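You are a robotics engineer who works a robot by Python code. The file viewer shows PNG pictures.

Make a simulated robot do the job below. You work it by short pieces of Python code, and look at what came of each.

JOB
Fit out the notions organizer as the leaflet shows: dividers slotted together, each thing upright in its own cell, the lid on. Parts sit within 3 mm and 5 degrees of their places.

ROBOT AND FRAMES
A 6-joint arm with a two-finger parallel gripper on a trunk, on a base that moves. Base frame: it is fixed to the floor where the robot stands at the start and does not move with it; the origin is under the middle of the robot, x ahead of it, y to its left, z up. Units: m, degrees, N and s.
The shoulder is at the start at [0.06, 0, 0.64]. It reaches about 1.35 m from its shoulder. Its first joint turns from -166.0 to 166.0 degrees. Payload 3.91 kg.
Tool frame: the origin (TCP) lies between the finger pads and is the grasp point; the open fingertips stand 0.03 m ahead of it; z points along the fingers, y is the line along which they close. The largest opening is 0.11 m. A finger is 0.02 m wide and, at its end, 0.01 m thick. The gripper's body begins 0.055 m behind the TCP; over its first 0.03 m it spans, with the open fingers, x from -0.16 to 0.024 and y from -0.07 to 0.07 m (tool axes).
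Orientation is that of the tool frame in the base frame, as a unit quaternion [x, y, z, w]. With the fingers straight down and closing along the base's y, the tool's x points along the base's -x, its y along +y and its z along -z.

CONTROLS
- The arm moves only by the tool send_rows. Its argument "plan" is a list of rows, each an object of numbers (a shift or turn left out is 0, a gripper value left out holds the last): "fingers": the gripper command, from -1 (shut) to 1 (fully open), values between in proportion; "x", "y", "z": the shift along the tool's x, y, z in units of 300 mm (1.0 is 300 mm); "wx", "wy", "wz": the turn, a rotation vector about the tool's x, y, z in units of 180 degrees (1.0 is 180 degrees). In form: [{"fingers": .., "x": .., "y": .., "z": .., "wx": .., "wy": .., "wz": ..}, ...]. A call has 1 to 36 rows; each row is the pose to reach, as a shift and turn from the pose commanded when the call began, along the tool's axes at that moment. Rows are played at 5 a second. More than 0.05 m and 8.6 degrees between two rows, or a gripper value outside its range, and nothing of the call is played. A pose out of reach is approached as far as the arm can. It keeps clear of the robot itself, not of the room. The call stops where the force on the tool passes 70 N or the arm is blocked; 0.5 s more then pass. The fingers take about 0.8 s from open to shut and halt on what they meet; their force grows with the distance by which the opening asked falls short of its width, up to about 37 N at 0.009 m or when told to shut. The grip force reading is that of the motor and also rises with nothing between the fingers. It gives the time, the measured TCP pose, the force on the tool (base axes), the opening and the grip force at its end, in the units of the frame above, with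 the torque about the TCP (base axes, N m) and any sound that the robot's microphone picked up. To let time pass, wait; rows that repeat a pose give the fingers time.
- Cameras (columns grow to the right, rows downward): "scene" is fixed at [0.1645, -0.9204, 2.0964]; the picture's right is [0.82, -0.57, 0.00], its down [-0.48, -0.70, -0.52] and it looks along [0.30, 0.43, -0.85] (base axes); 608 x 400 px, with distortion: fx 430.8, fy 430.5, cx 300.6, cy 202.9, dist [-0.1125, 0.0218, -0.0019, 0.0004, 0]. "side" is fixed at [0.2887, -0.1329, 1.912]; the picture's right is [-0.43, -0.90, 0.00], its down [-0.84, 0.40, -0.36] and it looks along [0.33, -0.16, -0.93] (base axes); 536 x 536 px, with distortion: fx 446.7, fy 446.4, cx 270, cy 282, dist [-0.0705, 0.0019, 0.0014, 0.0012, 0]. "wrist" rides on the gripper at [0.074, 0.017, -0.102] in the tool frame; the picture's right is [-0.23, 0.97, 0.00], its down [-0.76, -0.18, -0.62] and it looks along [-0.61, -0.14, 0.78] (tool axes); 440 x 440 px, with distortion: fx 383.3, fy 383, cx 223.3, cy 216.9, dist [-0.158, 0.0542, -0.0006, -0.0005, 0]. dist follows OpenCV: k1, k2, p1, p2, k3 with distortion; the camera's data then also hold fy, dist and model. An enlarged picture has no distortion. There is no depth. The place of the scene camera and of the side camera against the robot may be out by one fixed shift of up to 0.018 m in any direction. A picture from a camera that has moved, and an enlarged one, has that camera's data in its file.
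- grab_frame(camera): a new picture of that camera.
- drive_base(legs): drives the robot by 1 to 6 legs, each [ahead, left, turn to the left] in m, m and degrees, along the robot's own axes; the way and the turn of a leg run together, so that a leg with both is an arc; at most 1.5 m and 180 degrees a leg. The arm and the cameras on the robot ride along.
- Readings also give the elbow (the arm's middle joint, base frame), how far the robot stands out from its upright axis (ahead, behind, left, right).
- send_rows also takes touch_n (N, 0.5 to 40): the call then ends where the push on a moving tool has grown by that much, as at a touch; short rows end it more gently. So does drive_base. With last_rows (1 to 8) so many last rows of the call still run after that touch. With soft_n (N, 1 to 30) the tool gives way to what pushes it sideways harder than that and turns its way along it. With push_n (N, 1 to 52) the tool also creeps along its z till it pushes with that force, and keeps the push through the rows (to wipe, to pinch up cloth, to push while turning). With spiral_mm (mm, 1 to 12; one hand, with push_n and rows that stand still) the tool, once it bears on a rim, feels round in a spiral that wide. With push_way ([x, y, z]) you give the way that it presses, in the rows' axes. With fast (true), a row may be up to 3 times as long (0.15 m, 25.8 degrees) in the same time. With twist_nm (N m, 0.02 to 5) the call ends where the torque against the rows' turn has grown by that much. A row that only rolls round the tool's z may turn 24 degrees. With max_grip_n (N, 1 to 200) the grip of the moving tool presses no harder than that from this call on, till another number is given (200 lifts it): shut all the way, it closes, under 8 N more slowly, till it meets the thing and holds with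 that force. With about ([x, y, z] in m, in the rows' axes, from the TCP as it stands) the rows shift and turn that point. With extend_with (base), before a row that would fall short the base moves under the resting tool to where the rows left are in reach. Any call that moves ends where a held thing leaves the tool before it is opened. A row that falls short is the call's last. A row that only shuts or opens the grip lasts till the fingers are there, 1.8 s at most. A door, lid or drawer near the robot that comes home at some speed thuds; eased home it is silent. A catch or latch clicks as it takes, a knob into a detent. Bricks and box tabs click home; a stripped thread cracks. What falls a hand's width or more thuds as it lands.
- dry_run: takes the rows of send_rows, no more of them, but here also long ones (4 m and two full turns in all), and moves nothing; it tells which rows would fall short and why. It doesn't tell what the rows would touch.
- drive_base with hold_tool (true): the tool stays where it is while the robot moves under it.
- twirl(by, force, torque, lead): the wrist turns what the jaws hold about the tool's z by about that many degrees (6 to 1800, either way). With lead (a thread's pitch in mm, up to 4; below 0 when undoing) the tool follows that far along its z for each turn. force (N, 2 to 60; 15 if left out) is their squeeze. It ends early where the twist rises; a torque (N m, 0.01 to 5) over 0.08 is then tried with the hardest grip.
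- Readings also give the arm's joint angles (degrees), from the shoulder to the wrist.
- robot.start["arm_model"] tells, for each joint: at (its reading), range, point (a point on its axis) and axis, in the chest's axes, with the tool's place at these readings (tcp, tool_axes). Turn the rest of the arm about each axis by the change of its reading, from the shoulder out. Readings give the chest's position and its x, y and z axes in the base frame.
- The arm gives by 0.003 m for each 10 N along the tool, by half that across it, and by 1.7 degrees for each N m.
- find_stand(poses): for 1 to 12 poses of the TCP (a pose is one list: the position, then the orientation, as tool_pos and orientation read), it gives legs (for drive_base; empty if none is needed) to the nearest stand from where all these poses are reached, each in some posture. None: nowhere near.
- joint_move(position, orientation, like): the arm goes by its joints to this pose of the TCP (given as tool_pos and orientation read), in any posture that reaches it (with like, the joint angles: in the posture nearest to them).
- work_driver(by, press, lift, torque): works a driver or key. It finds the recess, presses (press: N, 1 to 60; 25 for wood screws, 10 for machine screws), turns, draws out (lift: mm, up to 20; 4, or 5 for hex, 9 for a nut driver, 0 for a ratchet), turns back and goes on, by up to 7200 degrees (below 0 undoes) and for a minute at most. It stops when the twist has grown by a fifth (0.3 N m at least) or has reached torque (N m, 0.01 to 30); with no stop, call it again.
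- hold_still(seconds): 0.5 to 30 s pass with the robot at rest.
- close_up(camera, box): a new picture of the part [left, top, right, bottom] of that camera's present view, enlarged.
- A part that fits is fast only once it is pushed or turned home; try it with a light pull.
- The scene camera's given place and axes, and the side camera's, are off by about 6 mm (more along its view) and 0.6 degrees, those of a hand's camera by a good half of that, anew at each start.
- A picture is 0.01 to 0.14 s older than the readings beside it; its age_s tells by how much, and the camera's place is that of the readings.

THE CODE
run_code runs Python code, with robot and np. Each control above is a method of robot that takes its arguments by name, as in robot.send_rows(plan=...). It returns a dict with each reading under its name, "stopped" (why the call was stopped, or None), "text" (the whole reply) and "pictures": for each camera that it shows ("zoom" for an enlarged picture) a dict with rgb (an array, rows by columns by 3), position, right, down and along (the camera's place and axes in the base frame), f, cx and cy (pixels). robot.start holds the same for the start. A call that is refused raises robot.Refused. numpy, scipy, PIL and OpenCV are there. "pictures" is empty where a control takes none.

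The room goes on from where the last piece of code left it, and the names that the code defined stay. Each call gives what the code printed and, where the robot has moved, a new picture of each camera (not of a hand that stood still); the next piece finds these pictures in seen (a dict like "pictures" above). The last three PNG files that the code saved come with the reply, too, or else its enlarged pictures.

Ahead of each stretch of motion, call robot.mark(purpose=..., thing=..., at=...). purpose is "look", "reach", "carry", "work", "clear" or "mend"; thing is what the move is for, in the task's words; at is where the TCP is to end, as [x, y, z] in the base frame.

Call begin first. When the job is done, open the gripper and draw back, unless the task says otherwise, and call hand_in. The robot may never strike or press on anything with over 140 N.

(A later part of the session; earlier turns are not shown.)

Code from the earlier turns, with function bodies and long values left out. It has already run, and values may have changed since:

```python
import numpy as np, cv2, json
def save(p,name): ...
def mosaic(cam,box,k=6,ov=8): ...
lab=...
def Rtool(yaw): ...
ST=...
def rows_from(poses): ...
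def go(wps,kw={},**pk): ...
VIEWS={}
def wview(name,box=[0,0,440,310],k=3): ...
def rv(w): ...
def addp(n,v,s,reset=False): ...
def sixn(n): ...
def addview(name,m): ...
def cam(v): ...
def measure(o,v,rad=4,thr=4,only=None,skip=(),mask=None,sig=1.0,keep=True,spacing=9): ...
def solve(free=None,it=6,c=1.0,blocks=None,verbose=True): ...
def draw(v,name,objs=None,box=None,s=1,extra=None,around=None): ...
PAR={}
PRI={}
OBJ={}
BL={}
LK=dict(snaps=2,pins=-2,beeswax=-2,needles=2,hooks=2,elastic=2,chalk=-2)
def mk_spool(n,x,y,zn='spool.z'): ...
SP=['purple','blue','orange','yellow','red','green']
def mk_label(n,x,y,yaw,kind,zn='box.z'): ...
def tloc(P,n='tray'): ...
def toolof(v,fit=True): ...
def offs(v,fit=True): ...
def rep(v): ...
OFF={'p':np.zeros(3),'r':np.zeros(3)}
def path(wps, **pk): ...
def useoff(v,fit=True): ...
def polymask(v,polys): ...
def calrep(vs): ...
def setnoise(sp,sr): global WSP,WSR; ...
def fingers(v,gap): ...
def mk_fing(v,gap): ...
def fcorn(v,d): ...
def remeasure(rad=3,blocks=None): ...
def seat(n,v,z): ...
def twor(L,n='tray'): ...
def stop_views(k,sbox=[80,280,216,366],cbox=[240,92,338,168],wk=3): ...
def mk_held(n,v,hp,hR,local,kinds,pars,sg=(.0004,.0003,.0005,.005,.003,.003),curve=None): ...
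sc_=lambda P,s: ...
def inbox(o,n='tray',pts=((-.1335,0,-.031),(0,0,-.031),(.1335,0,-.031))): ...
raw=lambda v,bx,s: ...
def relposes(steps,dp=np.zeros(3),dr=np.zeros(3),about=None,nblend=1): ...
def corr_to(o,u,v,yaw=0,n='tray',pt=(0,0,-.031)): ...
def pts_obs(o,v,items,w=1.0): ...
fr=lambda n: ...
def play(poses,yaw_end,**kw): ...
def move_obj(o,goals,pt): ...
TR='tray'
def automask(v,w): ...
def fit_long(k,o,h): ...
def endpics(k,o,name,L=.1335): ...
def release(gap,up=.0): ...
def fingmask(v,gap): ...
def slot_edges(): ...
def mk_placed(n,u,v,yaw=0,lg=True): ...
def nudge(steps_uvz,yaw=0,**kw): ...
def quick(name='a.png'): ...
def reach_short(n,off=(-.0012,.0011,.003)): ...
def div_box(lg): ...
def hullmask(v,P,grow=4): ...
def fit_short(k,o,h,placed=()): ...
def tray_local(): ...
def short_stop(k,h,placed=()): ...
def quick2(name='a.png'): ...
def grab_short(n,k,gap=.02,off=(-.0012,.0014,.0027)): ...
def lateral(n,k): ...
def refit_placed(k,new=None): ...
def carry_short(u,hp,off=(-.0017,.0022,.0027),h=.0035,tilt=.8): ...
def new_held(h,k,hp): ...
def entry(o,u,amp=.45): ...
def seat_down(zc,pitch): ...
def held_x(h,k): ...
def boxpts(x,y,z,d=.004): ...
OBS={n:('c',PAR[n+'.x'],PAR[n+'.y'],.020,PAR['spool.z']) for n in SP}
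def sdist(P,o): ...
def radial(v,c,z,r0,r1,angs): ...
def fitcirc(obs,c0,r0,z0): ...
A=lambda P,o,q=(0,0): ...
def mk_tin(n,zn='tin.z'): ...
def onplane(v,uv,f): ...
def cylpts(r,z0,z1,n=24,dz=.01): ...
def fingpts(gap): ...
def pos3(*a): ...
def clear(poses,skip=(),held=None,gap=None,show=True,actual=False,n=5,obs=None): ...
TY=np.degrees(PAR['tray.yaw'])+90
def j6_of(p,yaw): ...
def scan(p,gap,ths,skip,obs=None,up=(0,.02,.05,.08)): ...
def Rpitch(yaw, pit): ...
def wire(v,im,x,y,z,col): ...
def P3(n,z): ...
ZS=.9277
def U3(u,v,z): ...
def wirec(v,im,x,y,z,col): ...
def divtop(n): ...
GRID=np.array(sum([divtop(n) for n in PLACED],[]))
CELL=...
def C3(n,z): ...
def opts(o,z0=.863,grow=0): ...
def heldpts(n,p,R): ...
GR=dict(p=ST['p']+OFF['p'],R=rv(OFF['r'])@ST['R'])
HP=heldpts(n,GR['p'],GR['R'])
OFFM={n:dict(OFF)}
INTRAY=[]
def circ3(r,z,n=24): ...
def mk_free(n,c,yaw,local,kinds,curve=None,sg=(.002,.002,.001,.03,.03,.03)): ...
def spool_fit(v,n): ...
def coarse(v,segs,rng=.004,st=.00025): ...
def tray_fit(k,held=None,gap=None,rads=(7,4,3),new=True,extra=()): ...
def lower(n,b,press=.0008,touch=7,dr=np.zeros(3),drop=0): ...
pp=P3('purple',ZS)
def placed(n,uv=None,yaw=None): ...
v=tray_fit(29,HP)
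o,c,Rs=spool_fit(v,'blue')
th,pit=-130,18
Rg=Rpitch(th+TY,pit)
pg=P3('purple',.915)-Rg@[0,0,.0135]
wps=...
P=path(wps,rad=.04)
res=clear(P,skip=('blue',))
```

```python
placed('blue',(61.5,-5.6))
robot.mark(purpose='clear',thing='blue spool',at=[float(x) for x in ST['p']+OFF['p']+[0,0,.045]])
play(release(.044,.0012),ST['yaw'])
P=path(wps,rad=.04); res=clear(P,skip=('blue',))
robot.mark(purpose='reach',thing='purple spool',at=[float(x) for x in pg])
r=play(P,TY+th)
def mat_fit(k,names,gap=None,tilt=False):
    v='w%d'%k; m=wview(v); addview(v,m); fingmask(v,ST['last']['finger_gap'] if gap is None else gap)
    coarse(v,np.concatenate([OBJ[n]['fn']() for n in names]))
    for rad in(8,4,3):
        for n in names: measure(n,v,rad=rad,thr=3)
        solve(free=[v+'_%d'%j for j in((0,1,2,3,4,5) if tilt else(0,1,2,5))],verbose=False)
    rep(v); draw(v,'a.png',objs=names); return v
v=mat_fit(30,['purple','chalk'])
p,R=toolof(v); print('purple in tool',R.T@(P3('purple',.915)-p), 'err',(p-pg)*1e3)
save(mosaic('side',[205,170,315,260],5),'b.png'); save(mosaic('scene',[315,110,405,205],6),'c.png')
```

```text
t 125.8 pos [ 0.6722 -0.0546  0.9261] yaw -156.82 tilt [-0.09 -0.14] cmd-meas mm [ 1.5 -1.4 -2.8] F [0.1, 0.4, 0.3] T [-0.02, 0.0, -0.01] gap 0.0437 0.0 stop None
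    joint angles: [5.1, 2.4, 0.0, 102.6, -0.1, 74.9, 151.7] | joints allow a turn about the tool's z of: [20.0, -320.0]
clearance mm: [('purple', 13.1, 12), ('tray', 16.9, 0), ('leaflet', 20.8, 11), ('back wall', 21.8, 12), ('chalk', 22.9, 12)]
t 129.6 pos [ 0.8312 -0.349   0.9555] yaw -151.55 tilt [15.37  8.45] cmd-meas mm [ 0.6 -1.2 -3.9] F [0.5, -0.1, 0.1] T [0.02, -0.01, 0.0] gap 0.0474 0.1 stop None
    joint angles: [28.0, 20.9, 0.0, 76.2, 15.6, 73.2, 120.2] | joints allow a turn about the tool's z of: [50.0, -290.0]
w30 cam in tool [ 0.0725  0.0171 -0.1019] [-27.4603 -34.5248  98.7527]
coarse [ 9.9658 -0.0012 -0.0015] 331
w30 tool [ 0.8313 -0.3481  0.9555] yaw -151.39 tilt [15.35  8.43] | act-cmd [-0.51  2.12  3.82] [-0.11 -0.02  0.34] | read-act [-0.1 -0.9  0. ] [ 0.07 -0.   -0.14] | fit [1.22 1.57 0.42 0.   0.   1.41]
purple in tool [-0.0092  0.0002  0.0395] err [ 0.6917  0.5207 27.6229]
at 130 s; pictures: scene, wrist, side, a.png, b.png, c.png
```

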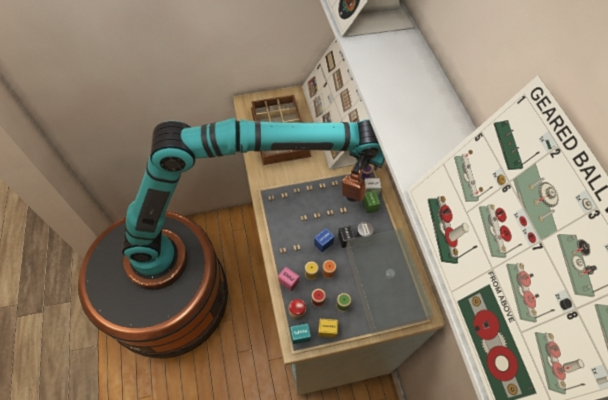

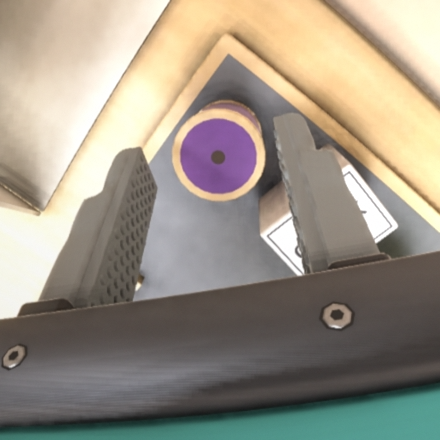

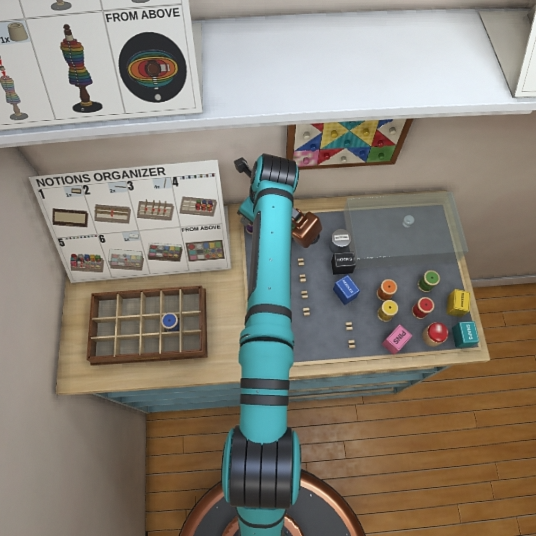

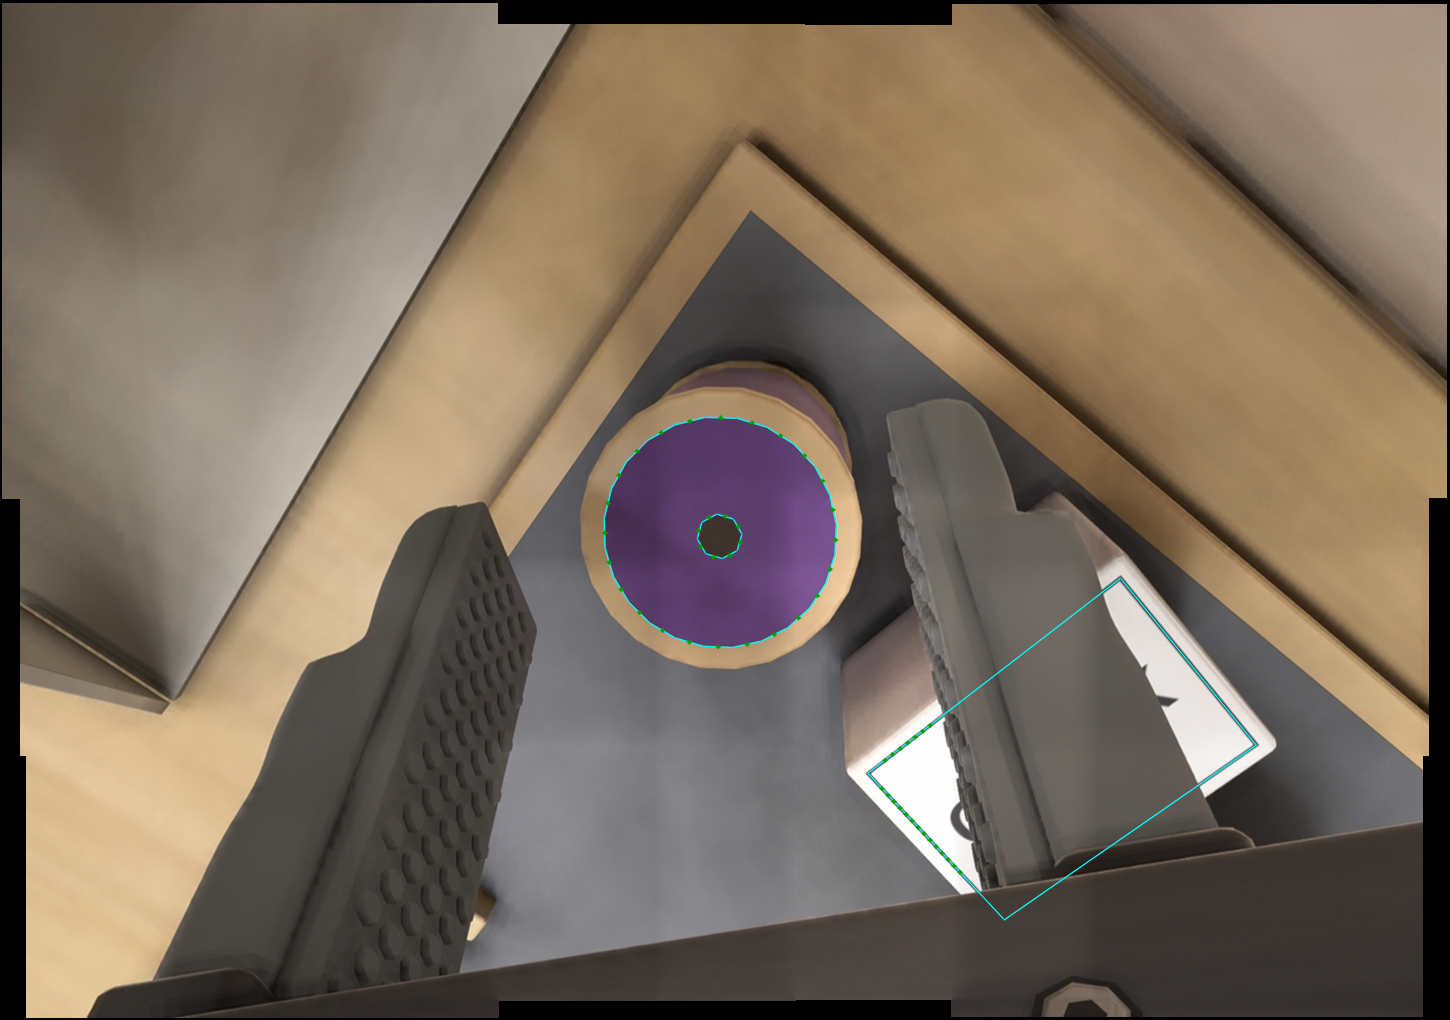

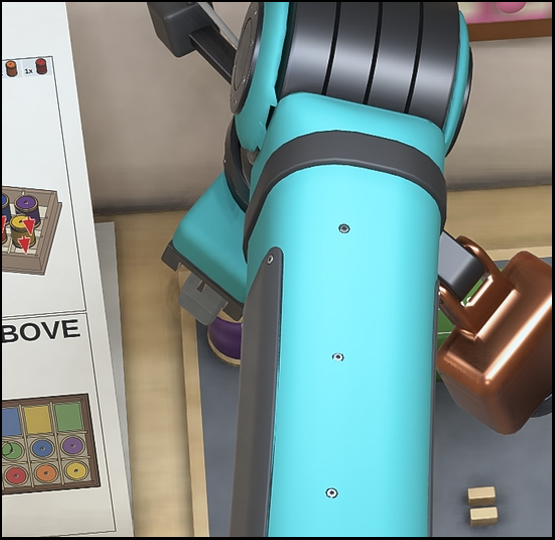

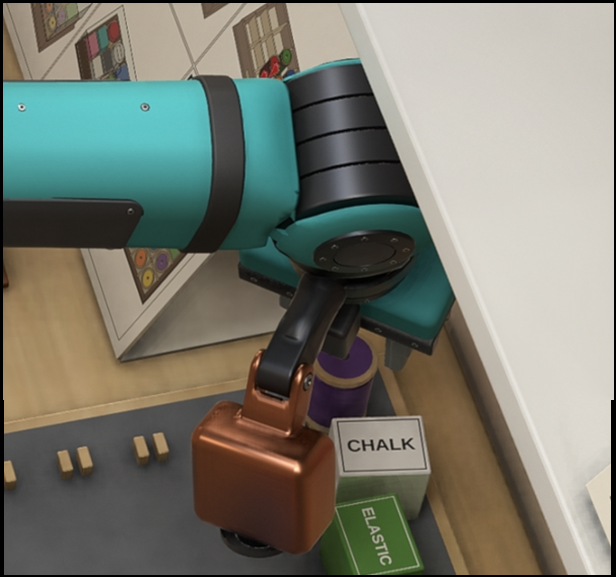

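```python
def blendoff(v,w=.5):
    dp,dr=offs(v); OFF['p']=OFF['p']*(1-w)+dp*w; OFF['r']=OFF['r']*(1-w)+dr*w
def gripit(n,pg,yaw,cmd,lo,hi):
    global GR,HP
    P=path([(pg,yaw,None)],acc=.01); res=clear(P,skip=(n,),n=3); assert res[0][1][0]>.001
    play(P,yaw); r=play(release(cmd),ST['yaw'])
    GR=dict(p=ST['p']+OFF['p'],R=rv(OFF['r'])@ST['R']); HP=heldpts(n,GR['p'],GR['R'])
    assert lo<r['finger_gap']<hi
    OFFM[n]=dict(OFF)
blendoff(v); n='purple'
gripit(n,pg,TY+th,.033,.034,.040)
t2=-120; R2=Rpitch(t2+TY,pit); p2=C3(n,.915)-R2@[0,0,.0135]
up=ST['p'].copy()
OFF['p'],OFF['r']=np.array([-.0013,.0023,.0032]),np.radians([-.15,-.1,.1]); OFF['tilt']=Rtool(t2+TY)@np.radians([0,pit,0])
wps=[(up+OFF['p']+[0,0,.035],TY+th,None),(U3(290,110,.99),TY+th,None),(p2+[0,0,.064],TY+t2,None),(p2+[0,0,.043],TY+t2,None)]
P=path(wps,rad=.03); print(len(P)); res=clear(P,skip=(n,),held=HP)
assert res[0][1][0]>.004
robot.mark(purpose='carry',thing='purple spool',at=[float(x) for x in p2])
r=play(P,TY+t2)
v=tray_fit(31,HP); o,c,Rs=spool_fit(v,n); draw(v,'a.png',objs=['grid',o])
```

```text
clearance mm: [('chalk', 12.5, 2), ('leaflet', 21.4, 0), ('back wall', 21.6, 0)]
t 130.9 pos [ 0.8301 -0.3488  0.9291] yaw -151.55 tilt [15.37  8.45] cmd-meas mm [ 1.3 -1.7 -5.3] F [-0.3, -0.3, -0.3] T [0.04, 0.0, 0.01] gap 0.0474 0.1 stop None
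    joint angles: [28.0, 21.1, 0.0, 78.7, 15.9, 70.6, 119.4] | joints allow a turn about the tool's z of: [50.0, -290.0]
t 131.4 pos [ 0.8303 -0.3485  0.929 ] yaw -151.56 tilt [15.26  8.43] cmd-meas mm [ 1.1 -2.  -5.2] F [-0.5, -0.9, 1.4] T [0.01, 0.08, 0.07] gap 0.0376 18.1 stop None
    mean force: [-0.25, -0.17, 0.74] | joint angles: [28.0, 21.2, 0.0, 78.6, 15.8, 70.7, 119.5] | joints allow a turn about the tool's z of: [50.0, -290.0]
12
clearance mm: [('tray', 7.4, 11), ('blue', 8.0, 11), ('chalk', 17.2, 1), ('leaflet', 21.7, 0), ('back wall', 22.3, 0)]
t 134.4 pos [ 0.6509 -0.0993  0.9713] yaw -141.80 tilt [13.95 10.94] cmd-meas mm [ 2.2 -3.2 -3.7] F [0.3, 0.9, -0.5] T [0.02, 0.01, 0.0] gap 0.0376 18.2 stop None
    joint angles: [14.5, -3.5, 0.0, 105.2, 15.4, 67.7, 122.6] | joints allow a turn about the tool's z of: [50.0, -290.0]
w31 cam in tool [ 0.0733  0.0176 -0.1015] [-27.4656 -34.5972  98.6143]
coarse [ 9.3334 -0.0012 -0.0017] 106
w31 tool [ 0.6522 -0.0988  0.9716] yaw -141.60 tilt [13.85 10.93] | act-cmd [-0.89  3.65  3.93] [-0.24 -0.09 -0.  ] | read-act [-1.3 -0.5 -0.3] [ 0.06 -0.06 -0.2 ] | fit [1.54 1.17 0.85 0.   0.   0.21]
purple top [106.96  -6.22 961.33] bottom [107.14  -5.84 907.33] tilt [-0.3   0.33] in tool [ 0.46  0.09 10.92]
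at 134 s; pictures: scene, wrist, side, a.png
```

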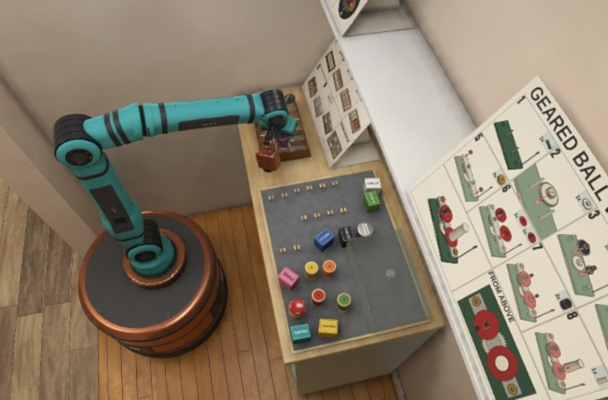

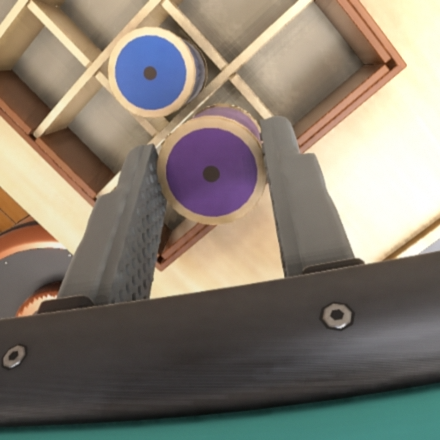

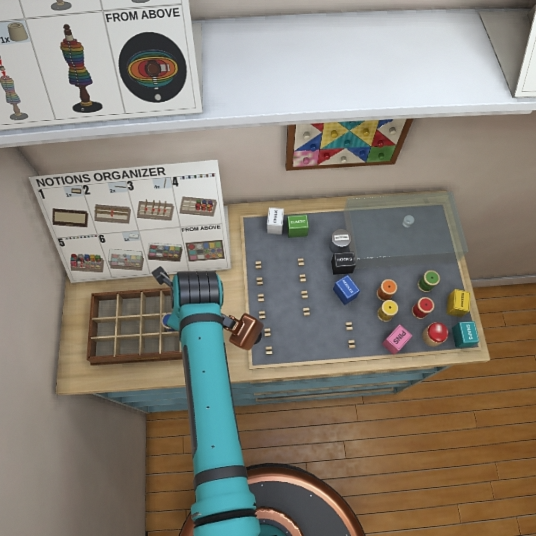

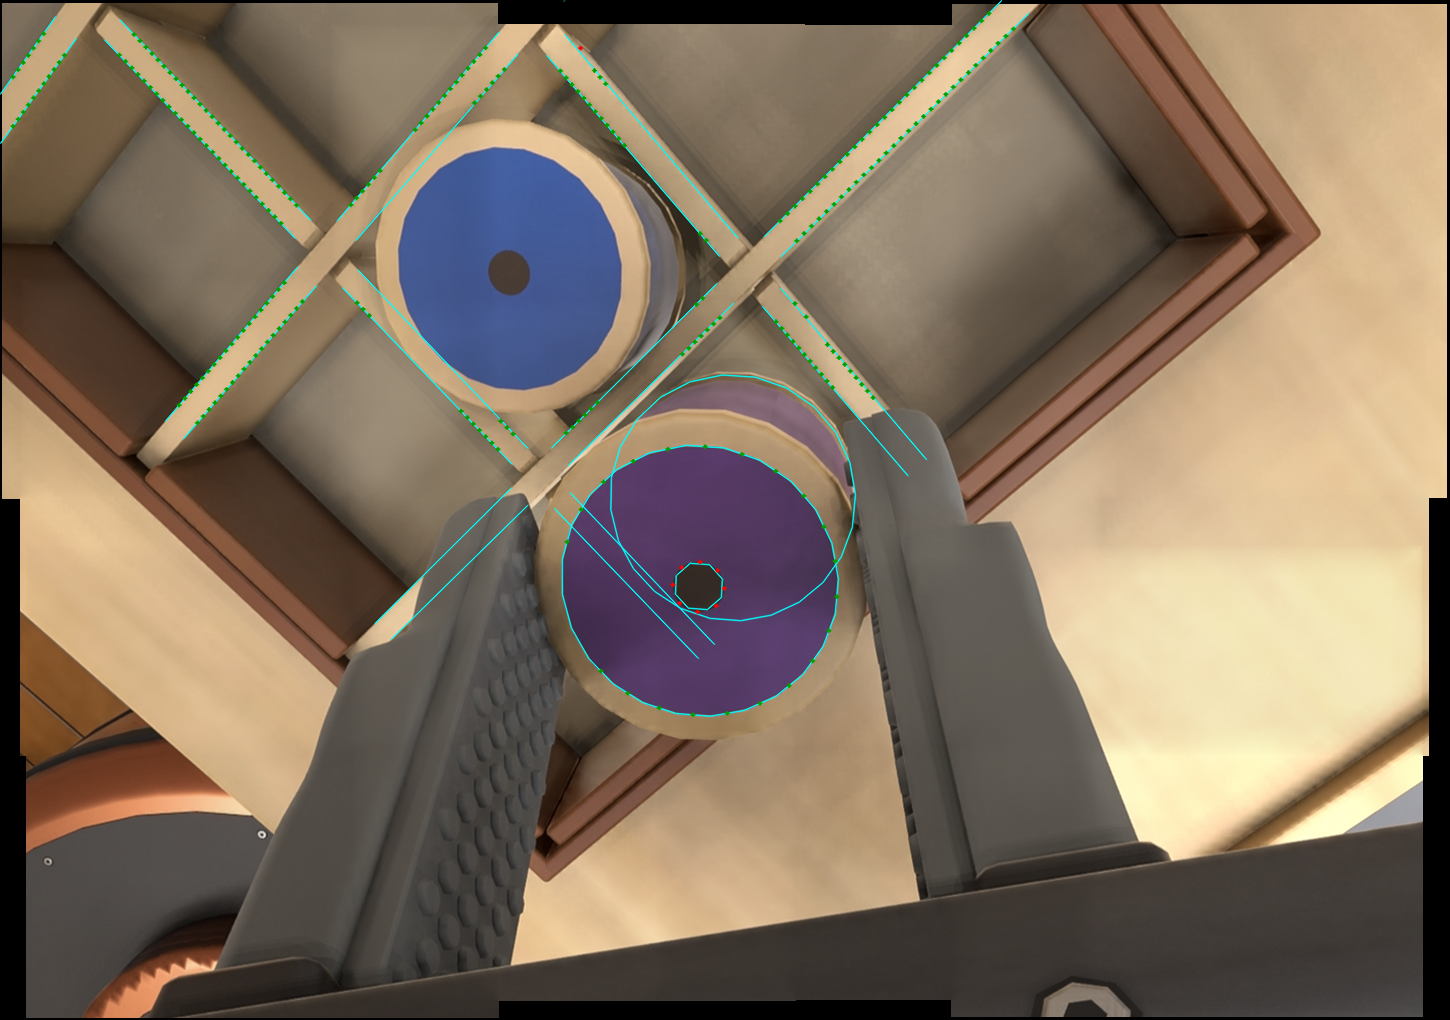

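```python
def lower(n,b,v,w=.35,press=-.0002,touch=7,dr=np.zeros(3),drop=0,shift=(0,0)):
    """b: measured bottom centre of the held thing"""
    dp,_=offs(v); blendoff(v,w); b=b+np.r_[(OFF['p']-dp)[:2],0]; OFF['p'][2]=dp[2]
    d=U3(CELL[n][0]+shift[0],CELL[n][1]+shift[1],PAR['T.zf']+drop-press)-b; H=-d[2]; tail=[.004,.003,.002,.001]; m=int(np.ceil((H-.010)/.005)); steps=[(H-.010)/m]*m+tail
    print('correction',(d*1e3).round(2))
    P=relposes(steps,dp=np.r_[d[:2],0],dr=dr,nblend=2); return play(P,ST['yaw'],touch_n=touch)
r=lower(n,c+Rs@[0,0,-.054],v)
v=tray_fit(32,HP); o,c,Rs=spool_fit(v,n); draw(v,'a.png',objs=['grid',o])
for nn in('green','yellow','orange','red'):
    print(nn,scan(P3(nn,ZS),.048,range(-195,46,15),(nn,)))
```

```text
correction [ -0.2    0.14 -44.35]
t 136.9 pos [ 0.6509 -0.1006  0.9283] yaw -141.71 tilt [13.89 11.05] cmd-meas mm [ 2.  -1.7 -5. ] F [0.4, -0.5, 5.3] T [0.05, 0.0, -0.02] gap 0.0376 18.2 stop None
    joint angles: [14.5, -2.7, 0.0, 109.0, 16.0, 63.5, 121.3] | joints allow a turn about the tool's z of: [50.0, -290.0]
w32 cam in tool [ 0.0744  0.0178 -0.1014] [-27.4118 -34.5898  98.8183]
coarse [ 8.6675 -0.0007 -0.002 ] 76
w32 tool [ 0.6526 -0.0987  0.9286] yaw -141.66 tilt [13.85 11.05] | act-cmd [-0.33  3.66  5.27] [-0.1  -0.08 -0.02] | read-act [-1.7 -1.9 -0.3] [ 0.01 -0.03 -0.05] | fit [0.82 1.93 0.66 0.   0.   1.1 ]
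purple top [106.67  -5.94 918.31] bottom [106.78  -5.65 864.31] tilt [-0.25  0.22] in tool [ 0.46  0.09 10.92]
green [(-195, 25.3, 'beeswax'), (-180, 28.4, 'beeswax'), (-165, 30.3, 'red'), (-150, 22.6, 'red'), (-135, 17.7, 'red'), (-120, 17.7, 'red'), (-105, 16.7, 'lid'), (-90, 17.8, 'red'), (-75, 16.7, 'lid'), (-60, 18.2, 'lid'), (-45, 22.6, 'lid'), (-30, 26.3, 'beeswax'), (-15, 25.3, 'beeswax'), (0, 28.4, 'beeswax'), (15, 29.7, 'knob'), (30, 22.6, 'red'), (45, 17.7, 'red')]
yellow [(-195, 25.7, 'pins'), (-180, 26.9, 'orange'), (-165, 20.1, 'orange'), (-150, 13.0, 'orange'), (-135, 4.3, 'orange'), (-120, -1.7, 'orange'), (-105, -1.4, 'orange'), (-90, -1.4, 'orange'), (-75, -1.7, 'orange'), (-60, 4.3, 'orange'), (-45, 9.7, 'pins'), (-30, 17.4, 'pins'), (-15, 25.7, 'pins'), (0, 26.9, 'orange'), (15, 20.1, 'orange'), (30, 13.0, 'orange'), (45, 4.3, 'orange')]
orange [(-195, 26.9, 'yellow'), (-180, 26.9, 'yellow'), (-165, 20.1, 'yellow'), (-150, 13.0, 'yellow'), (-135, 4.3, 'yellow'), (-120, -1.7, 'yellow'), (-105, -1.4, 'yellow'), (-90, -1.4, 'yellow'), (-75, -1.7, 'yellow'), (-60, 4.3, 'yellow'), (-45, 13.0, 'yellow'), (-30, 20.1, 'yellow'), (-15, 26.9, 'yellow'), (0, 26.9, 'yellow'), (15, 20.1, 'yellow'), (30, 13.0, 'yellow'), (45, 4.3, 'yellow')]
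red [(-195, 24.1, 'cushion'), (-180, 29.6, 'yellow'), (-165, 28.3, 'yellow'), (-150, 22.6, 'green'), (-135, 17.7, 'green'), (-120, 16.3, 'cushion'), (-105, 9.8, 'cushion'), (-90, 7.4, 'cushion'), (-75, 8.8, 'cushion'), (-60, 7.4, 'cushion'), (-45, 9.3, 'cushion'), (-30, 15.5, 'cushion'), (-15, 24.1, 'cushion'), (0, 29.6, 'yellow'), (15, 28.3, 'yellow'), (30, 22.6, 'green'), (45, 17.7, 'green')]
at 137 s; pictures: scene, wrist, side, a.png
```

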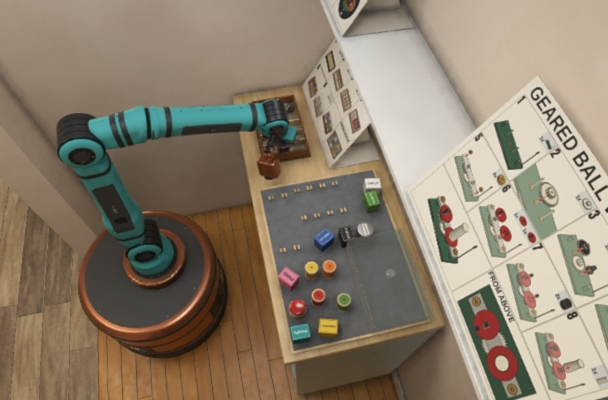

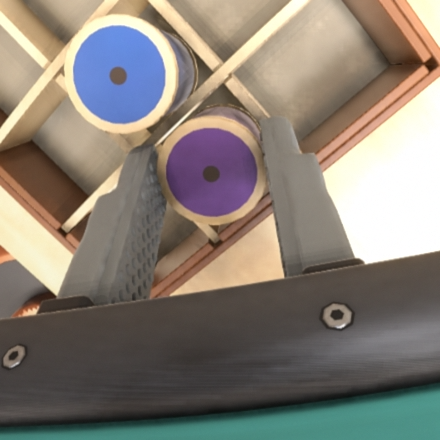

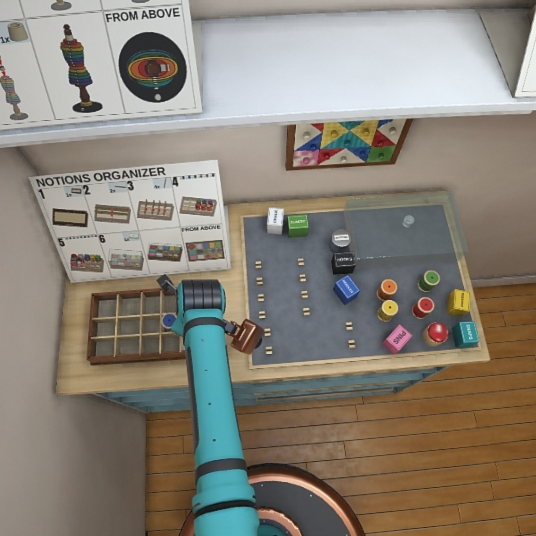

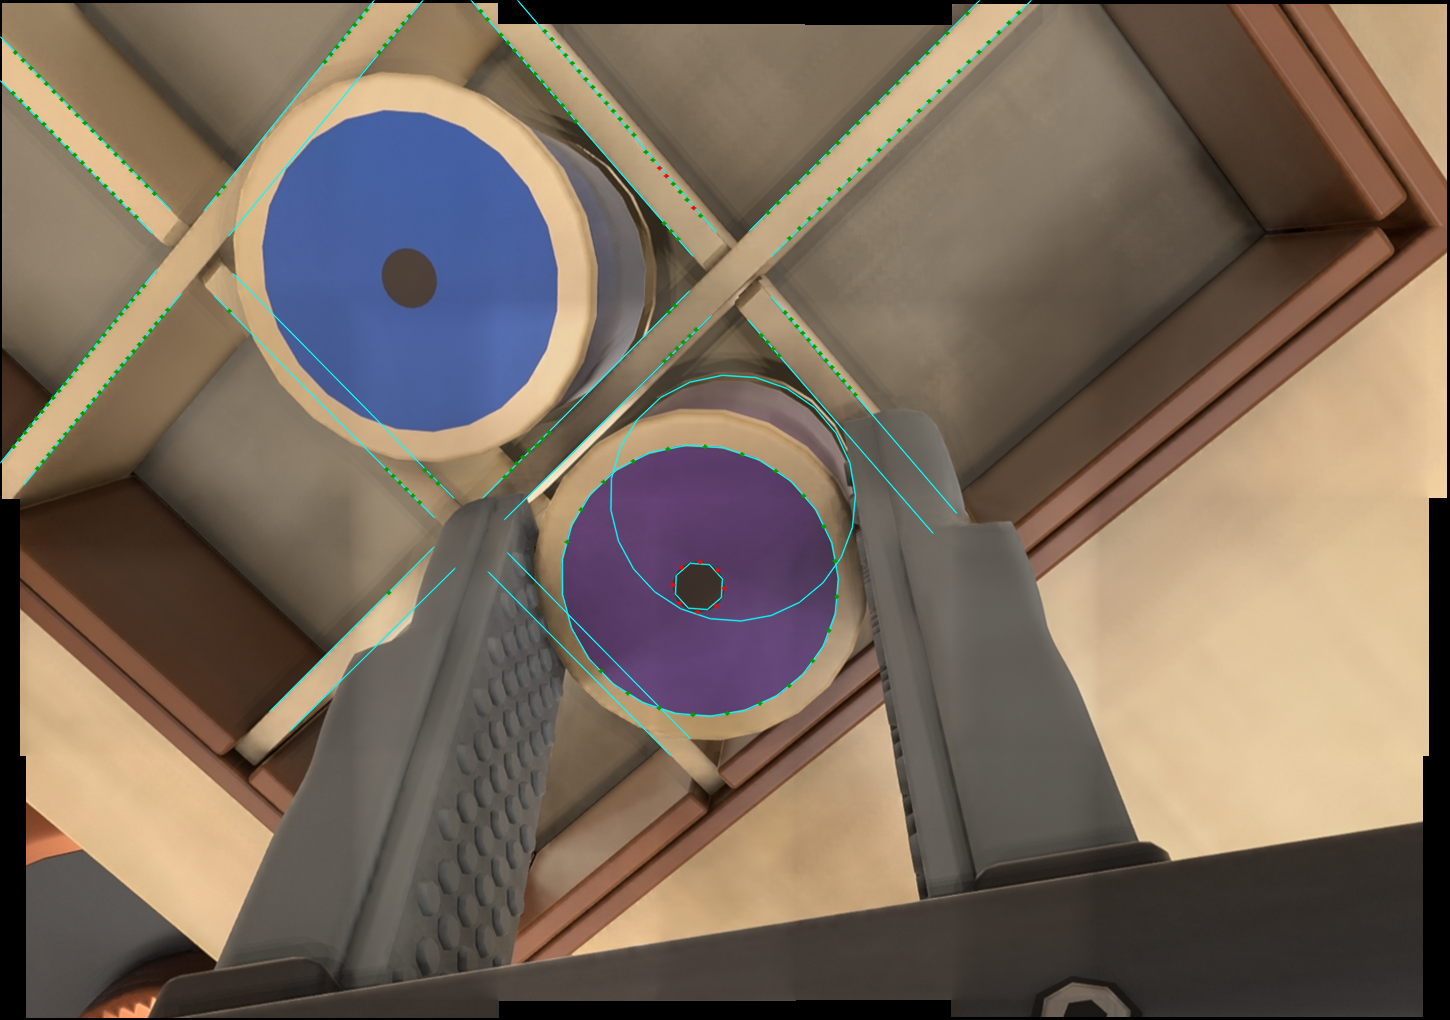

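```python
def leave_reach(prev,uv,relgap,n,th,gap,zg,yawp=None,zt=.985,via=(),off=None,up=.0012,hover=.028,lift=.045,pg=None):
    placed(prev,uv,yawp); pg=P3(n,zg) if pg is None else pg
    sv=dict(OFF); g0=ST['gap']
    OFF['p'],OFF['r']=(np.array([-.0012,.0016,.004]),np.radians([0,-.15,.2])) if off is None else off; OFF['tilt']=np.zeros(3)
    y0=ST['yaw']+np.degrees(OFF['r'][2]); ST['gap']=relgap
    wps=[(ST['p']+OFF['p']+[0,0,lift],y0,relgap)]+list(via)+[(np.r_[pg[:2],zt],TY+th,gap),(pg+[0,0,hover],TY+th,gap)]
    P=path(wps,rad=.035); print(len(P)); res=clear(P,skip=(prev,'tray')); ST['gap']=g0
    if res[0][1][0]<.002: OFF.update(sv); raise Exception('too near')
    if relgap!=g0:
        robot.mark(purpose='clear',thing=NAME[prev],at=[float(x) for x in ST['p']+OFF['p']+[0,0,lift]])
        play(release(relgap,up),ST['yaw'])
    robot.mark(purpose='reach',thing=NAME[n],at=[float(x) for x in pg])
    return go(wps,rad=.035)
NAME={n:n+' spool' for n in SP}; NAME.update({n:n+' box' for n in lab}); NAME.update(tin='buttons tin',cushion='pincushion',lid='lid')
r=leave_reach('purple',(106.7,-5.8),.044,'green',-165,.052,ZS)
v=mat_fit(33,['green','red','beeswax'])
p,R=toolof(v); print('err',(p-P3('green',ZS))*1e3)
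addview('s33',mosaic('side',[80,280,216,366],6)); addview('c33',mosaic('scene',[240,92,338,168],6))
def fit_in(n,k):
    for key in [key for key in BL if key[0]==n]: BL.pop(key)
    o=OBS[n]; 
    if n in SP: mk_spool(n,o[1],o[2],'spool.z2')
    elif n in lab: mk_label(n,o[1],o[2],o[3],LK[n],'box.z2')
    PAR[n+'.x'],PAR[n+'.y']=o[1],o[2]; PRI[n+'.x']=(o[1],.05); PRI[n+'.y']=(o[2],.05); fr=[n+'.x',n+'.y']
    if n not in SP: PAR[n+'.yaw']=o[3]; PRI[n+'.yaw']=(o[3],.5); fr.append(n+'.yaw')
    for rad in(5,3,2):
        for c in'sc': measure(n,c+str(k),rad=rad,thr=3)
        solve(free=fr+(['spool.z2'] if n in SP else['box.z2'] if n in lab else []),verbose=False)
    q=tloc(np.array([[PAR[n+'.x'],PAR[n+'.y'],0]]))[0][:2]*1e3
    print(n,'at',q.round(2),'off',(q-CELL[n]).round(2),'z',round(PAR['spool.z2' if n in SP else 'box.z2']*1e3,2),'' if n in SP else 'yaw %.2f'%np.degrees(PAR[n+'.yaw']-PAR[TR+'.yaw']))
    OBS[n]=(o[0],PAR[n+'.x'],PAR[n+'.y'])+(o[3:] if o[0]=='c' else (PAR[n+'.yaw'],)+o[4:])
addp('spool.z2',.917,.003,True); addp('box.z2',.9127,.003,True)
for nn in('blue','purple'): fit_in(nn,33)
draw('s33','b.png',objs=['blue','purple'])
```

```text
18
clearance mm: [('blue', 9.1, 0), ('green', 15.3, 17), ('red', 32.9, 17), ('orange', 37.7, 12), ('needles', 38.6, 9)]
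t 137.5 pos [ 0.6508 -0.0997  0.9268] yaw -141.80 tilt [13.95 10.94] cmd-meas mm [ 2.1 -2.6 -2.3] F [0.2, -0.3, 0.6] T [-0.01, 0.0, 0.01] gap 0.0445 0.0 stop None
    joint angles: [14.5, -2.8, 0.0, 109.2, 16.0, 63.2, 121.3] | joints allow a turn about the tool's z of: [50.0, -290.0]
t 141.8 pos [ 0.4927 -0.6744  0.9563] yaw 173.35 tilt [-0.12 -0.11] cmd-meas mm [ 1.7 -0.7 -4.6] F [-1.2, 0.6, 0.4] T [0.01, 0.02, 0.0] gap 0.0525 0.1 stop None
    joint angles: [57.4, 20.2, 0.0, 76.4, -0.1, 83.2, 129.2] | joints allow a turn about the tool's z of: [40.0, -300.0]
w33 cam in tool [ 0.0737  0.017  -0.1015] [-27.3567 -34.4928  98.6663]
coarse [ 9.9906 -0.0005  0.    ] 556
w33 tool [ 0.4927 -0.674   0.9549] yaw 173.53 tilt [-0.07 -0.08] | act-cmd [-1.7   1.14  3.18] [-0.08 -0.08  0.27] | read-act [ 0.  -0.4  1.4] [-0.02  0.05 -0.18] | fit [-0.04  0.26 -0.86  0.    0.    0.47]
err [-0.5003 -0.4645 27.1844]
blue at [61.83 -6.24] off [ 1.83 -0.24] z 917.0 
purple at [106.92  -6.01] off [-1.08 -0.01] z 916.98
at 142 s; pictures: scene, wrist, side, a.png, b.png
```

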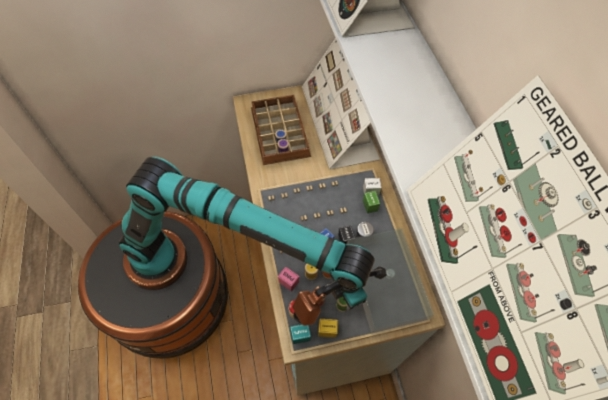

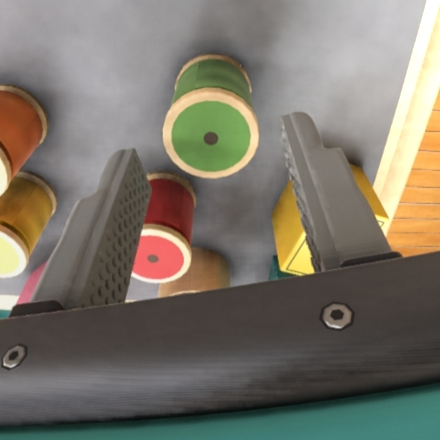

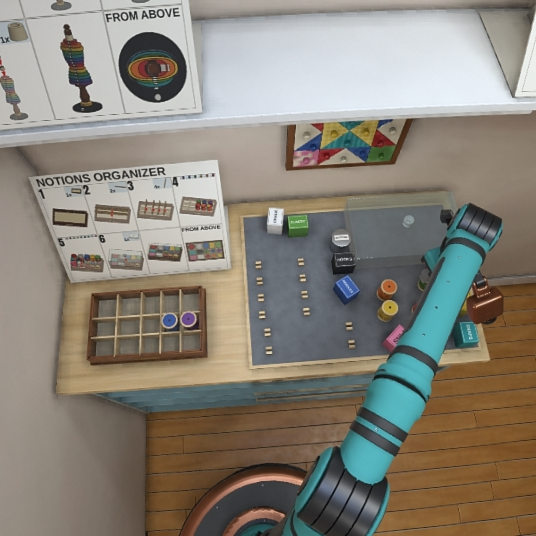

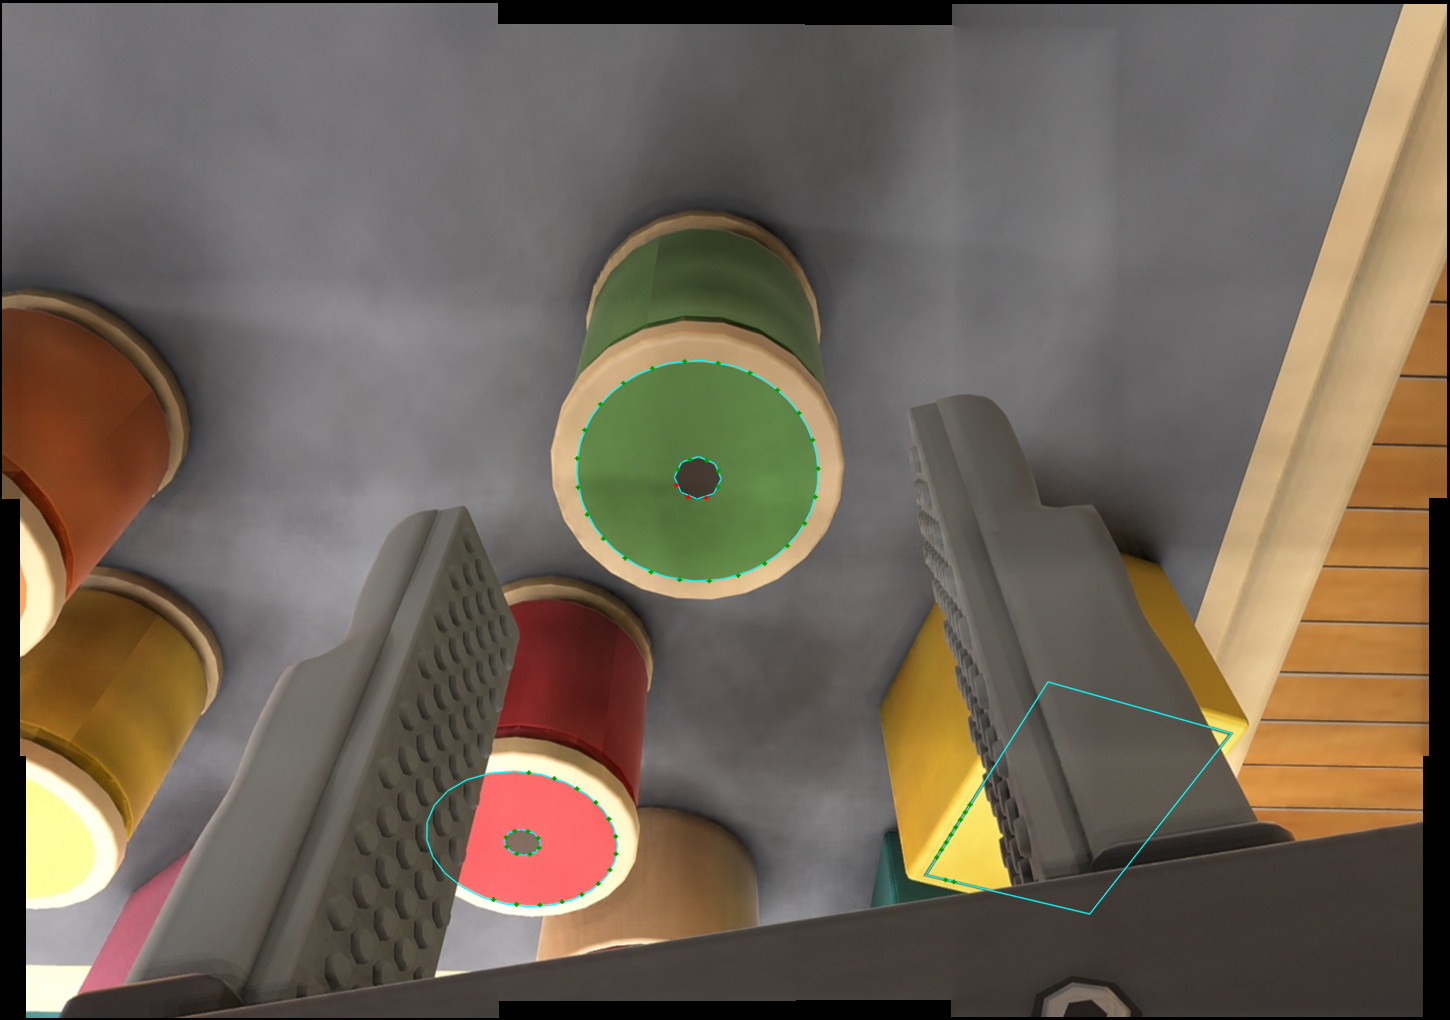

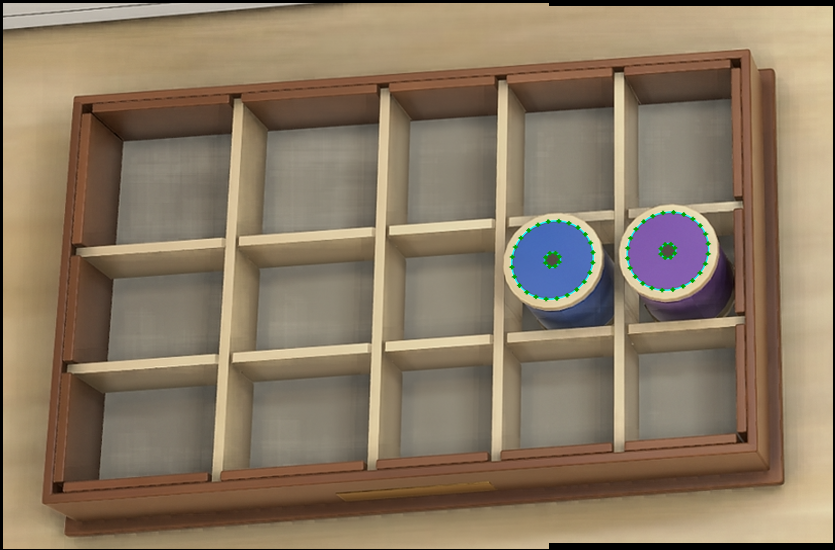

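```python
OFFT=dict(p=np.array([-.0011,.0032,.0035]),r=np.radians([-.2,-.08,.1]))
def carry(n,th,zg,via=(),zt=.995,hover=.043,tgt=None,pre=()):
    sv=dict(OFF); OFF['p'],OFF['r']=OFFT['p'].copy(),OFFT['r'].copy()
    y0=ST['yaw']+np.degrees(OFF['r'][2]); p0=ST['p']+OFF['p']; tgt=C3(n,zg) if tgt is None else tgt
    wps=list(pre)+([] if pre else [(np.r_[p0[:2],zt],y0,None)])+list(via)+[(np.r_[tgt[:2],zt],TY+th,None),(tgt+[0,0,hover],TY+th,None)]
    P=path(wps,rad=.03); print(len(P)); res=clear(P,skip=(n,),held=HP)
    if res[0][1][0]<.002: OFF.update(sv); raise Exception('too near')
    robot.mark(purpose='carry',thing=NAME[n],at=[float(x) for x in tgt])
    return go(wps,rad=.03)
n='green'; blendoff(v); print(scan(C3(n,ZS),.044,range(-140,-95,5),(n,'tray')))
gripit(n,P3(n,ZS),TY-165,.033,.034,.040)
r=carry(n,-125,ZS)
v=tray_fit(34,HP,extra=[('blue',dict(thr=3)),('purple',dict(thr=3))]); o,c,Rs=spool_fit(v,n); draw(v,'a.png',objs=['grid',o,'blue'])
```

```text
[(-140, 3.3, 'blue'), (-135, 6.1, 'blue'), (-130, 8.9, 'blue'), (-125, 11.6, 'blue'), (-120, 13.9, 'blue'), (-115, 15.9, 'blue'), (-110, 17.9, 'blue'), (-105, 19.9, 'blue'), (-100, 22.0, 'blue')]
clearance mm: [('red', 29.9, 1), ('beeswax', 35.0, 1), ('lid', 38.1, 2)]
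t 142.9 pos [ 0.4945 -0.6731  0.928 ] yaw 173.46 tilt [-0.01 -0.11] cmd-meas mm [ 0.1 -1.8 -3.9] F [0.6, -0.1, -0.9] T [-0.01, 0.02, 0.03] gap 0.0525 0.0 stop None
    joint angles: [57.3, 20.2, 0.0, 79.1, -0.1, 80.4, 129.3] | joints allow a turn about the tool's z of: [40.0, -300.0]
t 143.7 pos [ 0.4947 -0.6736  0.9276] yaw 173.46 tilt [-0.12 -0.11] cmd-meas mm [-0.1 -1.3 -3.5] F [0.4, 0.4, 1.2] T [0.01, -0.05, -0.06] gap 0.0372 18.5 stop None
    mean force: [0.15, 0.38, 0.87] | joint angles: [57.3, 20.3, 0.0, 79.0, -0.1, 80.5, 129.3] | joints allow a turn about the tool's z of: [40.0, -300.0]
21
clearance mm: [('tray', 7.4, 20), ('blue', 11.6, 20), ('purple', 13.2, 17), ('orange', 13.3, 5), ('needles', 17.5, 7)]
t 149.0 pos [ 0.6888 -0.0088  0.9695] yaw -146.65 tilt [0.11 0.03] cmd-meas mm [ 2.6 -2.7 -2.3] F [0.1, -0.5, 0.1] T [-0.01, 0.0, 0.01] gap 0.0372 18.4 stop None
    joint angles: [0.8, 3.1, 0.0, 97.2, 0.0, 79.4, 145.9] | joints allow a turn about the tool's z of: [20.0, -310.0]
w34 cam in tool [ 0.0747  0.0169 -0.1027] [-27.5033 -34.3952  98.7175]
coarse [ 9.4717  0.     -0.0007] 185
w34 tool [ 0.6894 -0.0076  0.9702] yaw -146.53 tilt [ 0.19 -0.07] | act-cmd [-2.05  3.88  3.03] [-0.27 -0.27  0.12] | read-act [-0.6 -1.2 -0.7] [ 0.1   0.08 -0.12] | fit [-0.14  0.69  0.03  0.    0.   -0.57]
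green top [ 11.6   -6.72 960.73] bottom [ 11.4   -6.72 906.73] tilt [-0.08 -0.2 ] in tool [0.32 0.24 9.5 ]
at 149 s; pictures: scene, wrist, side, a.png
```

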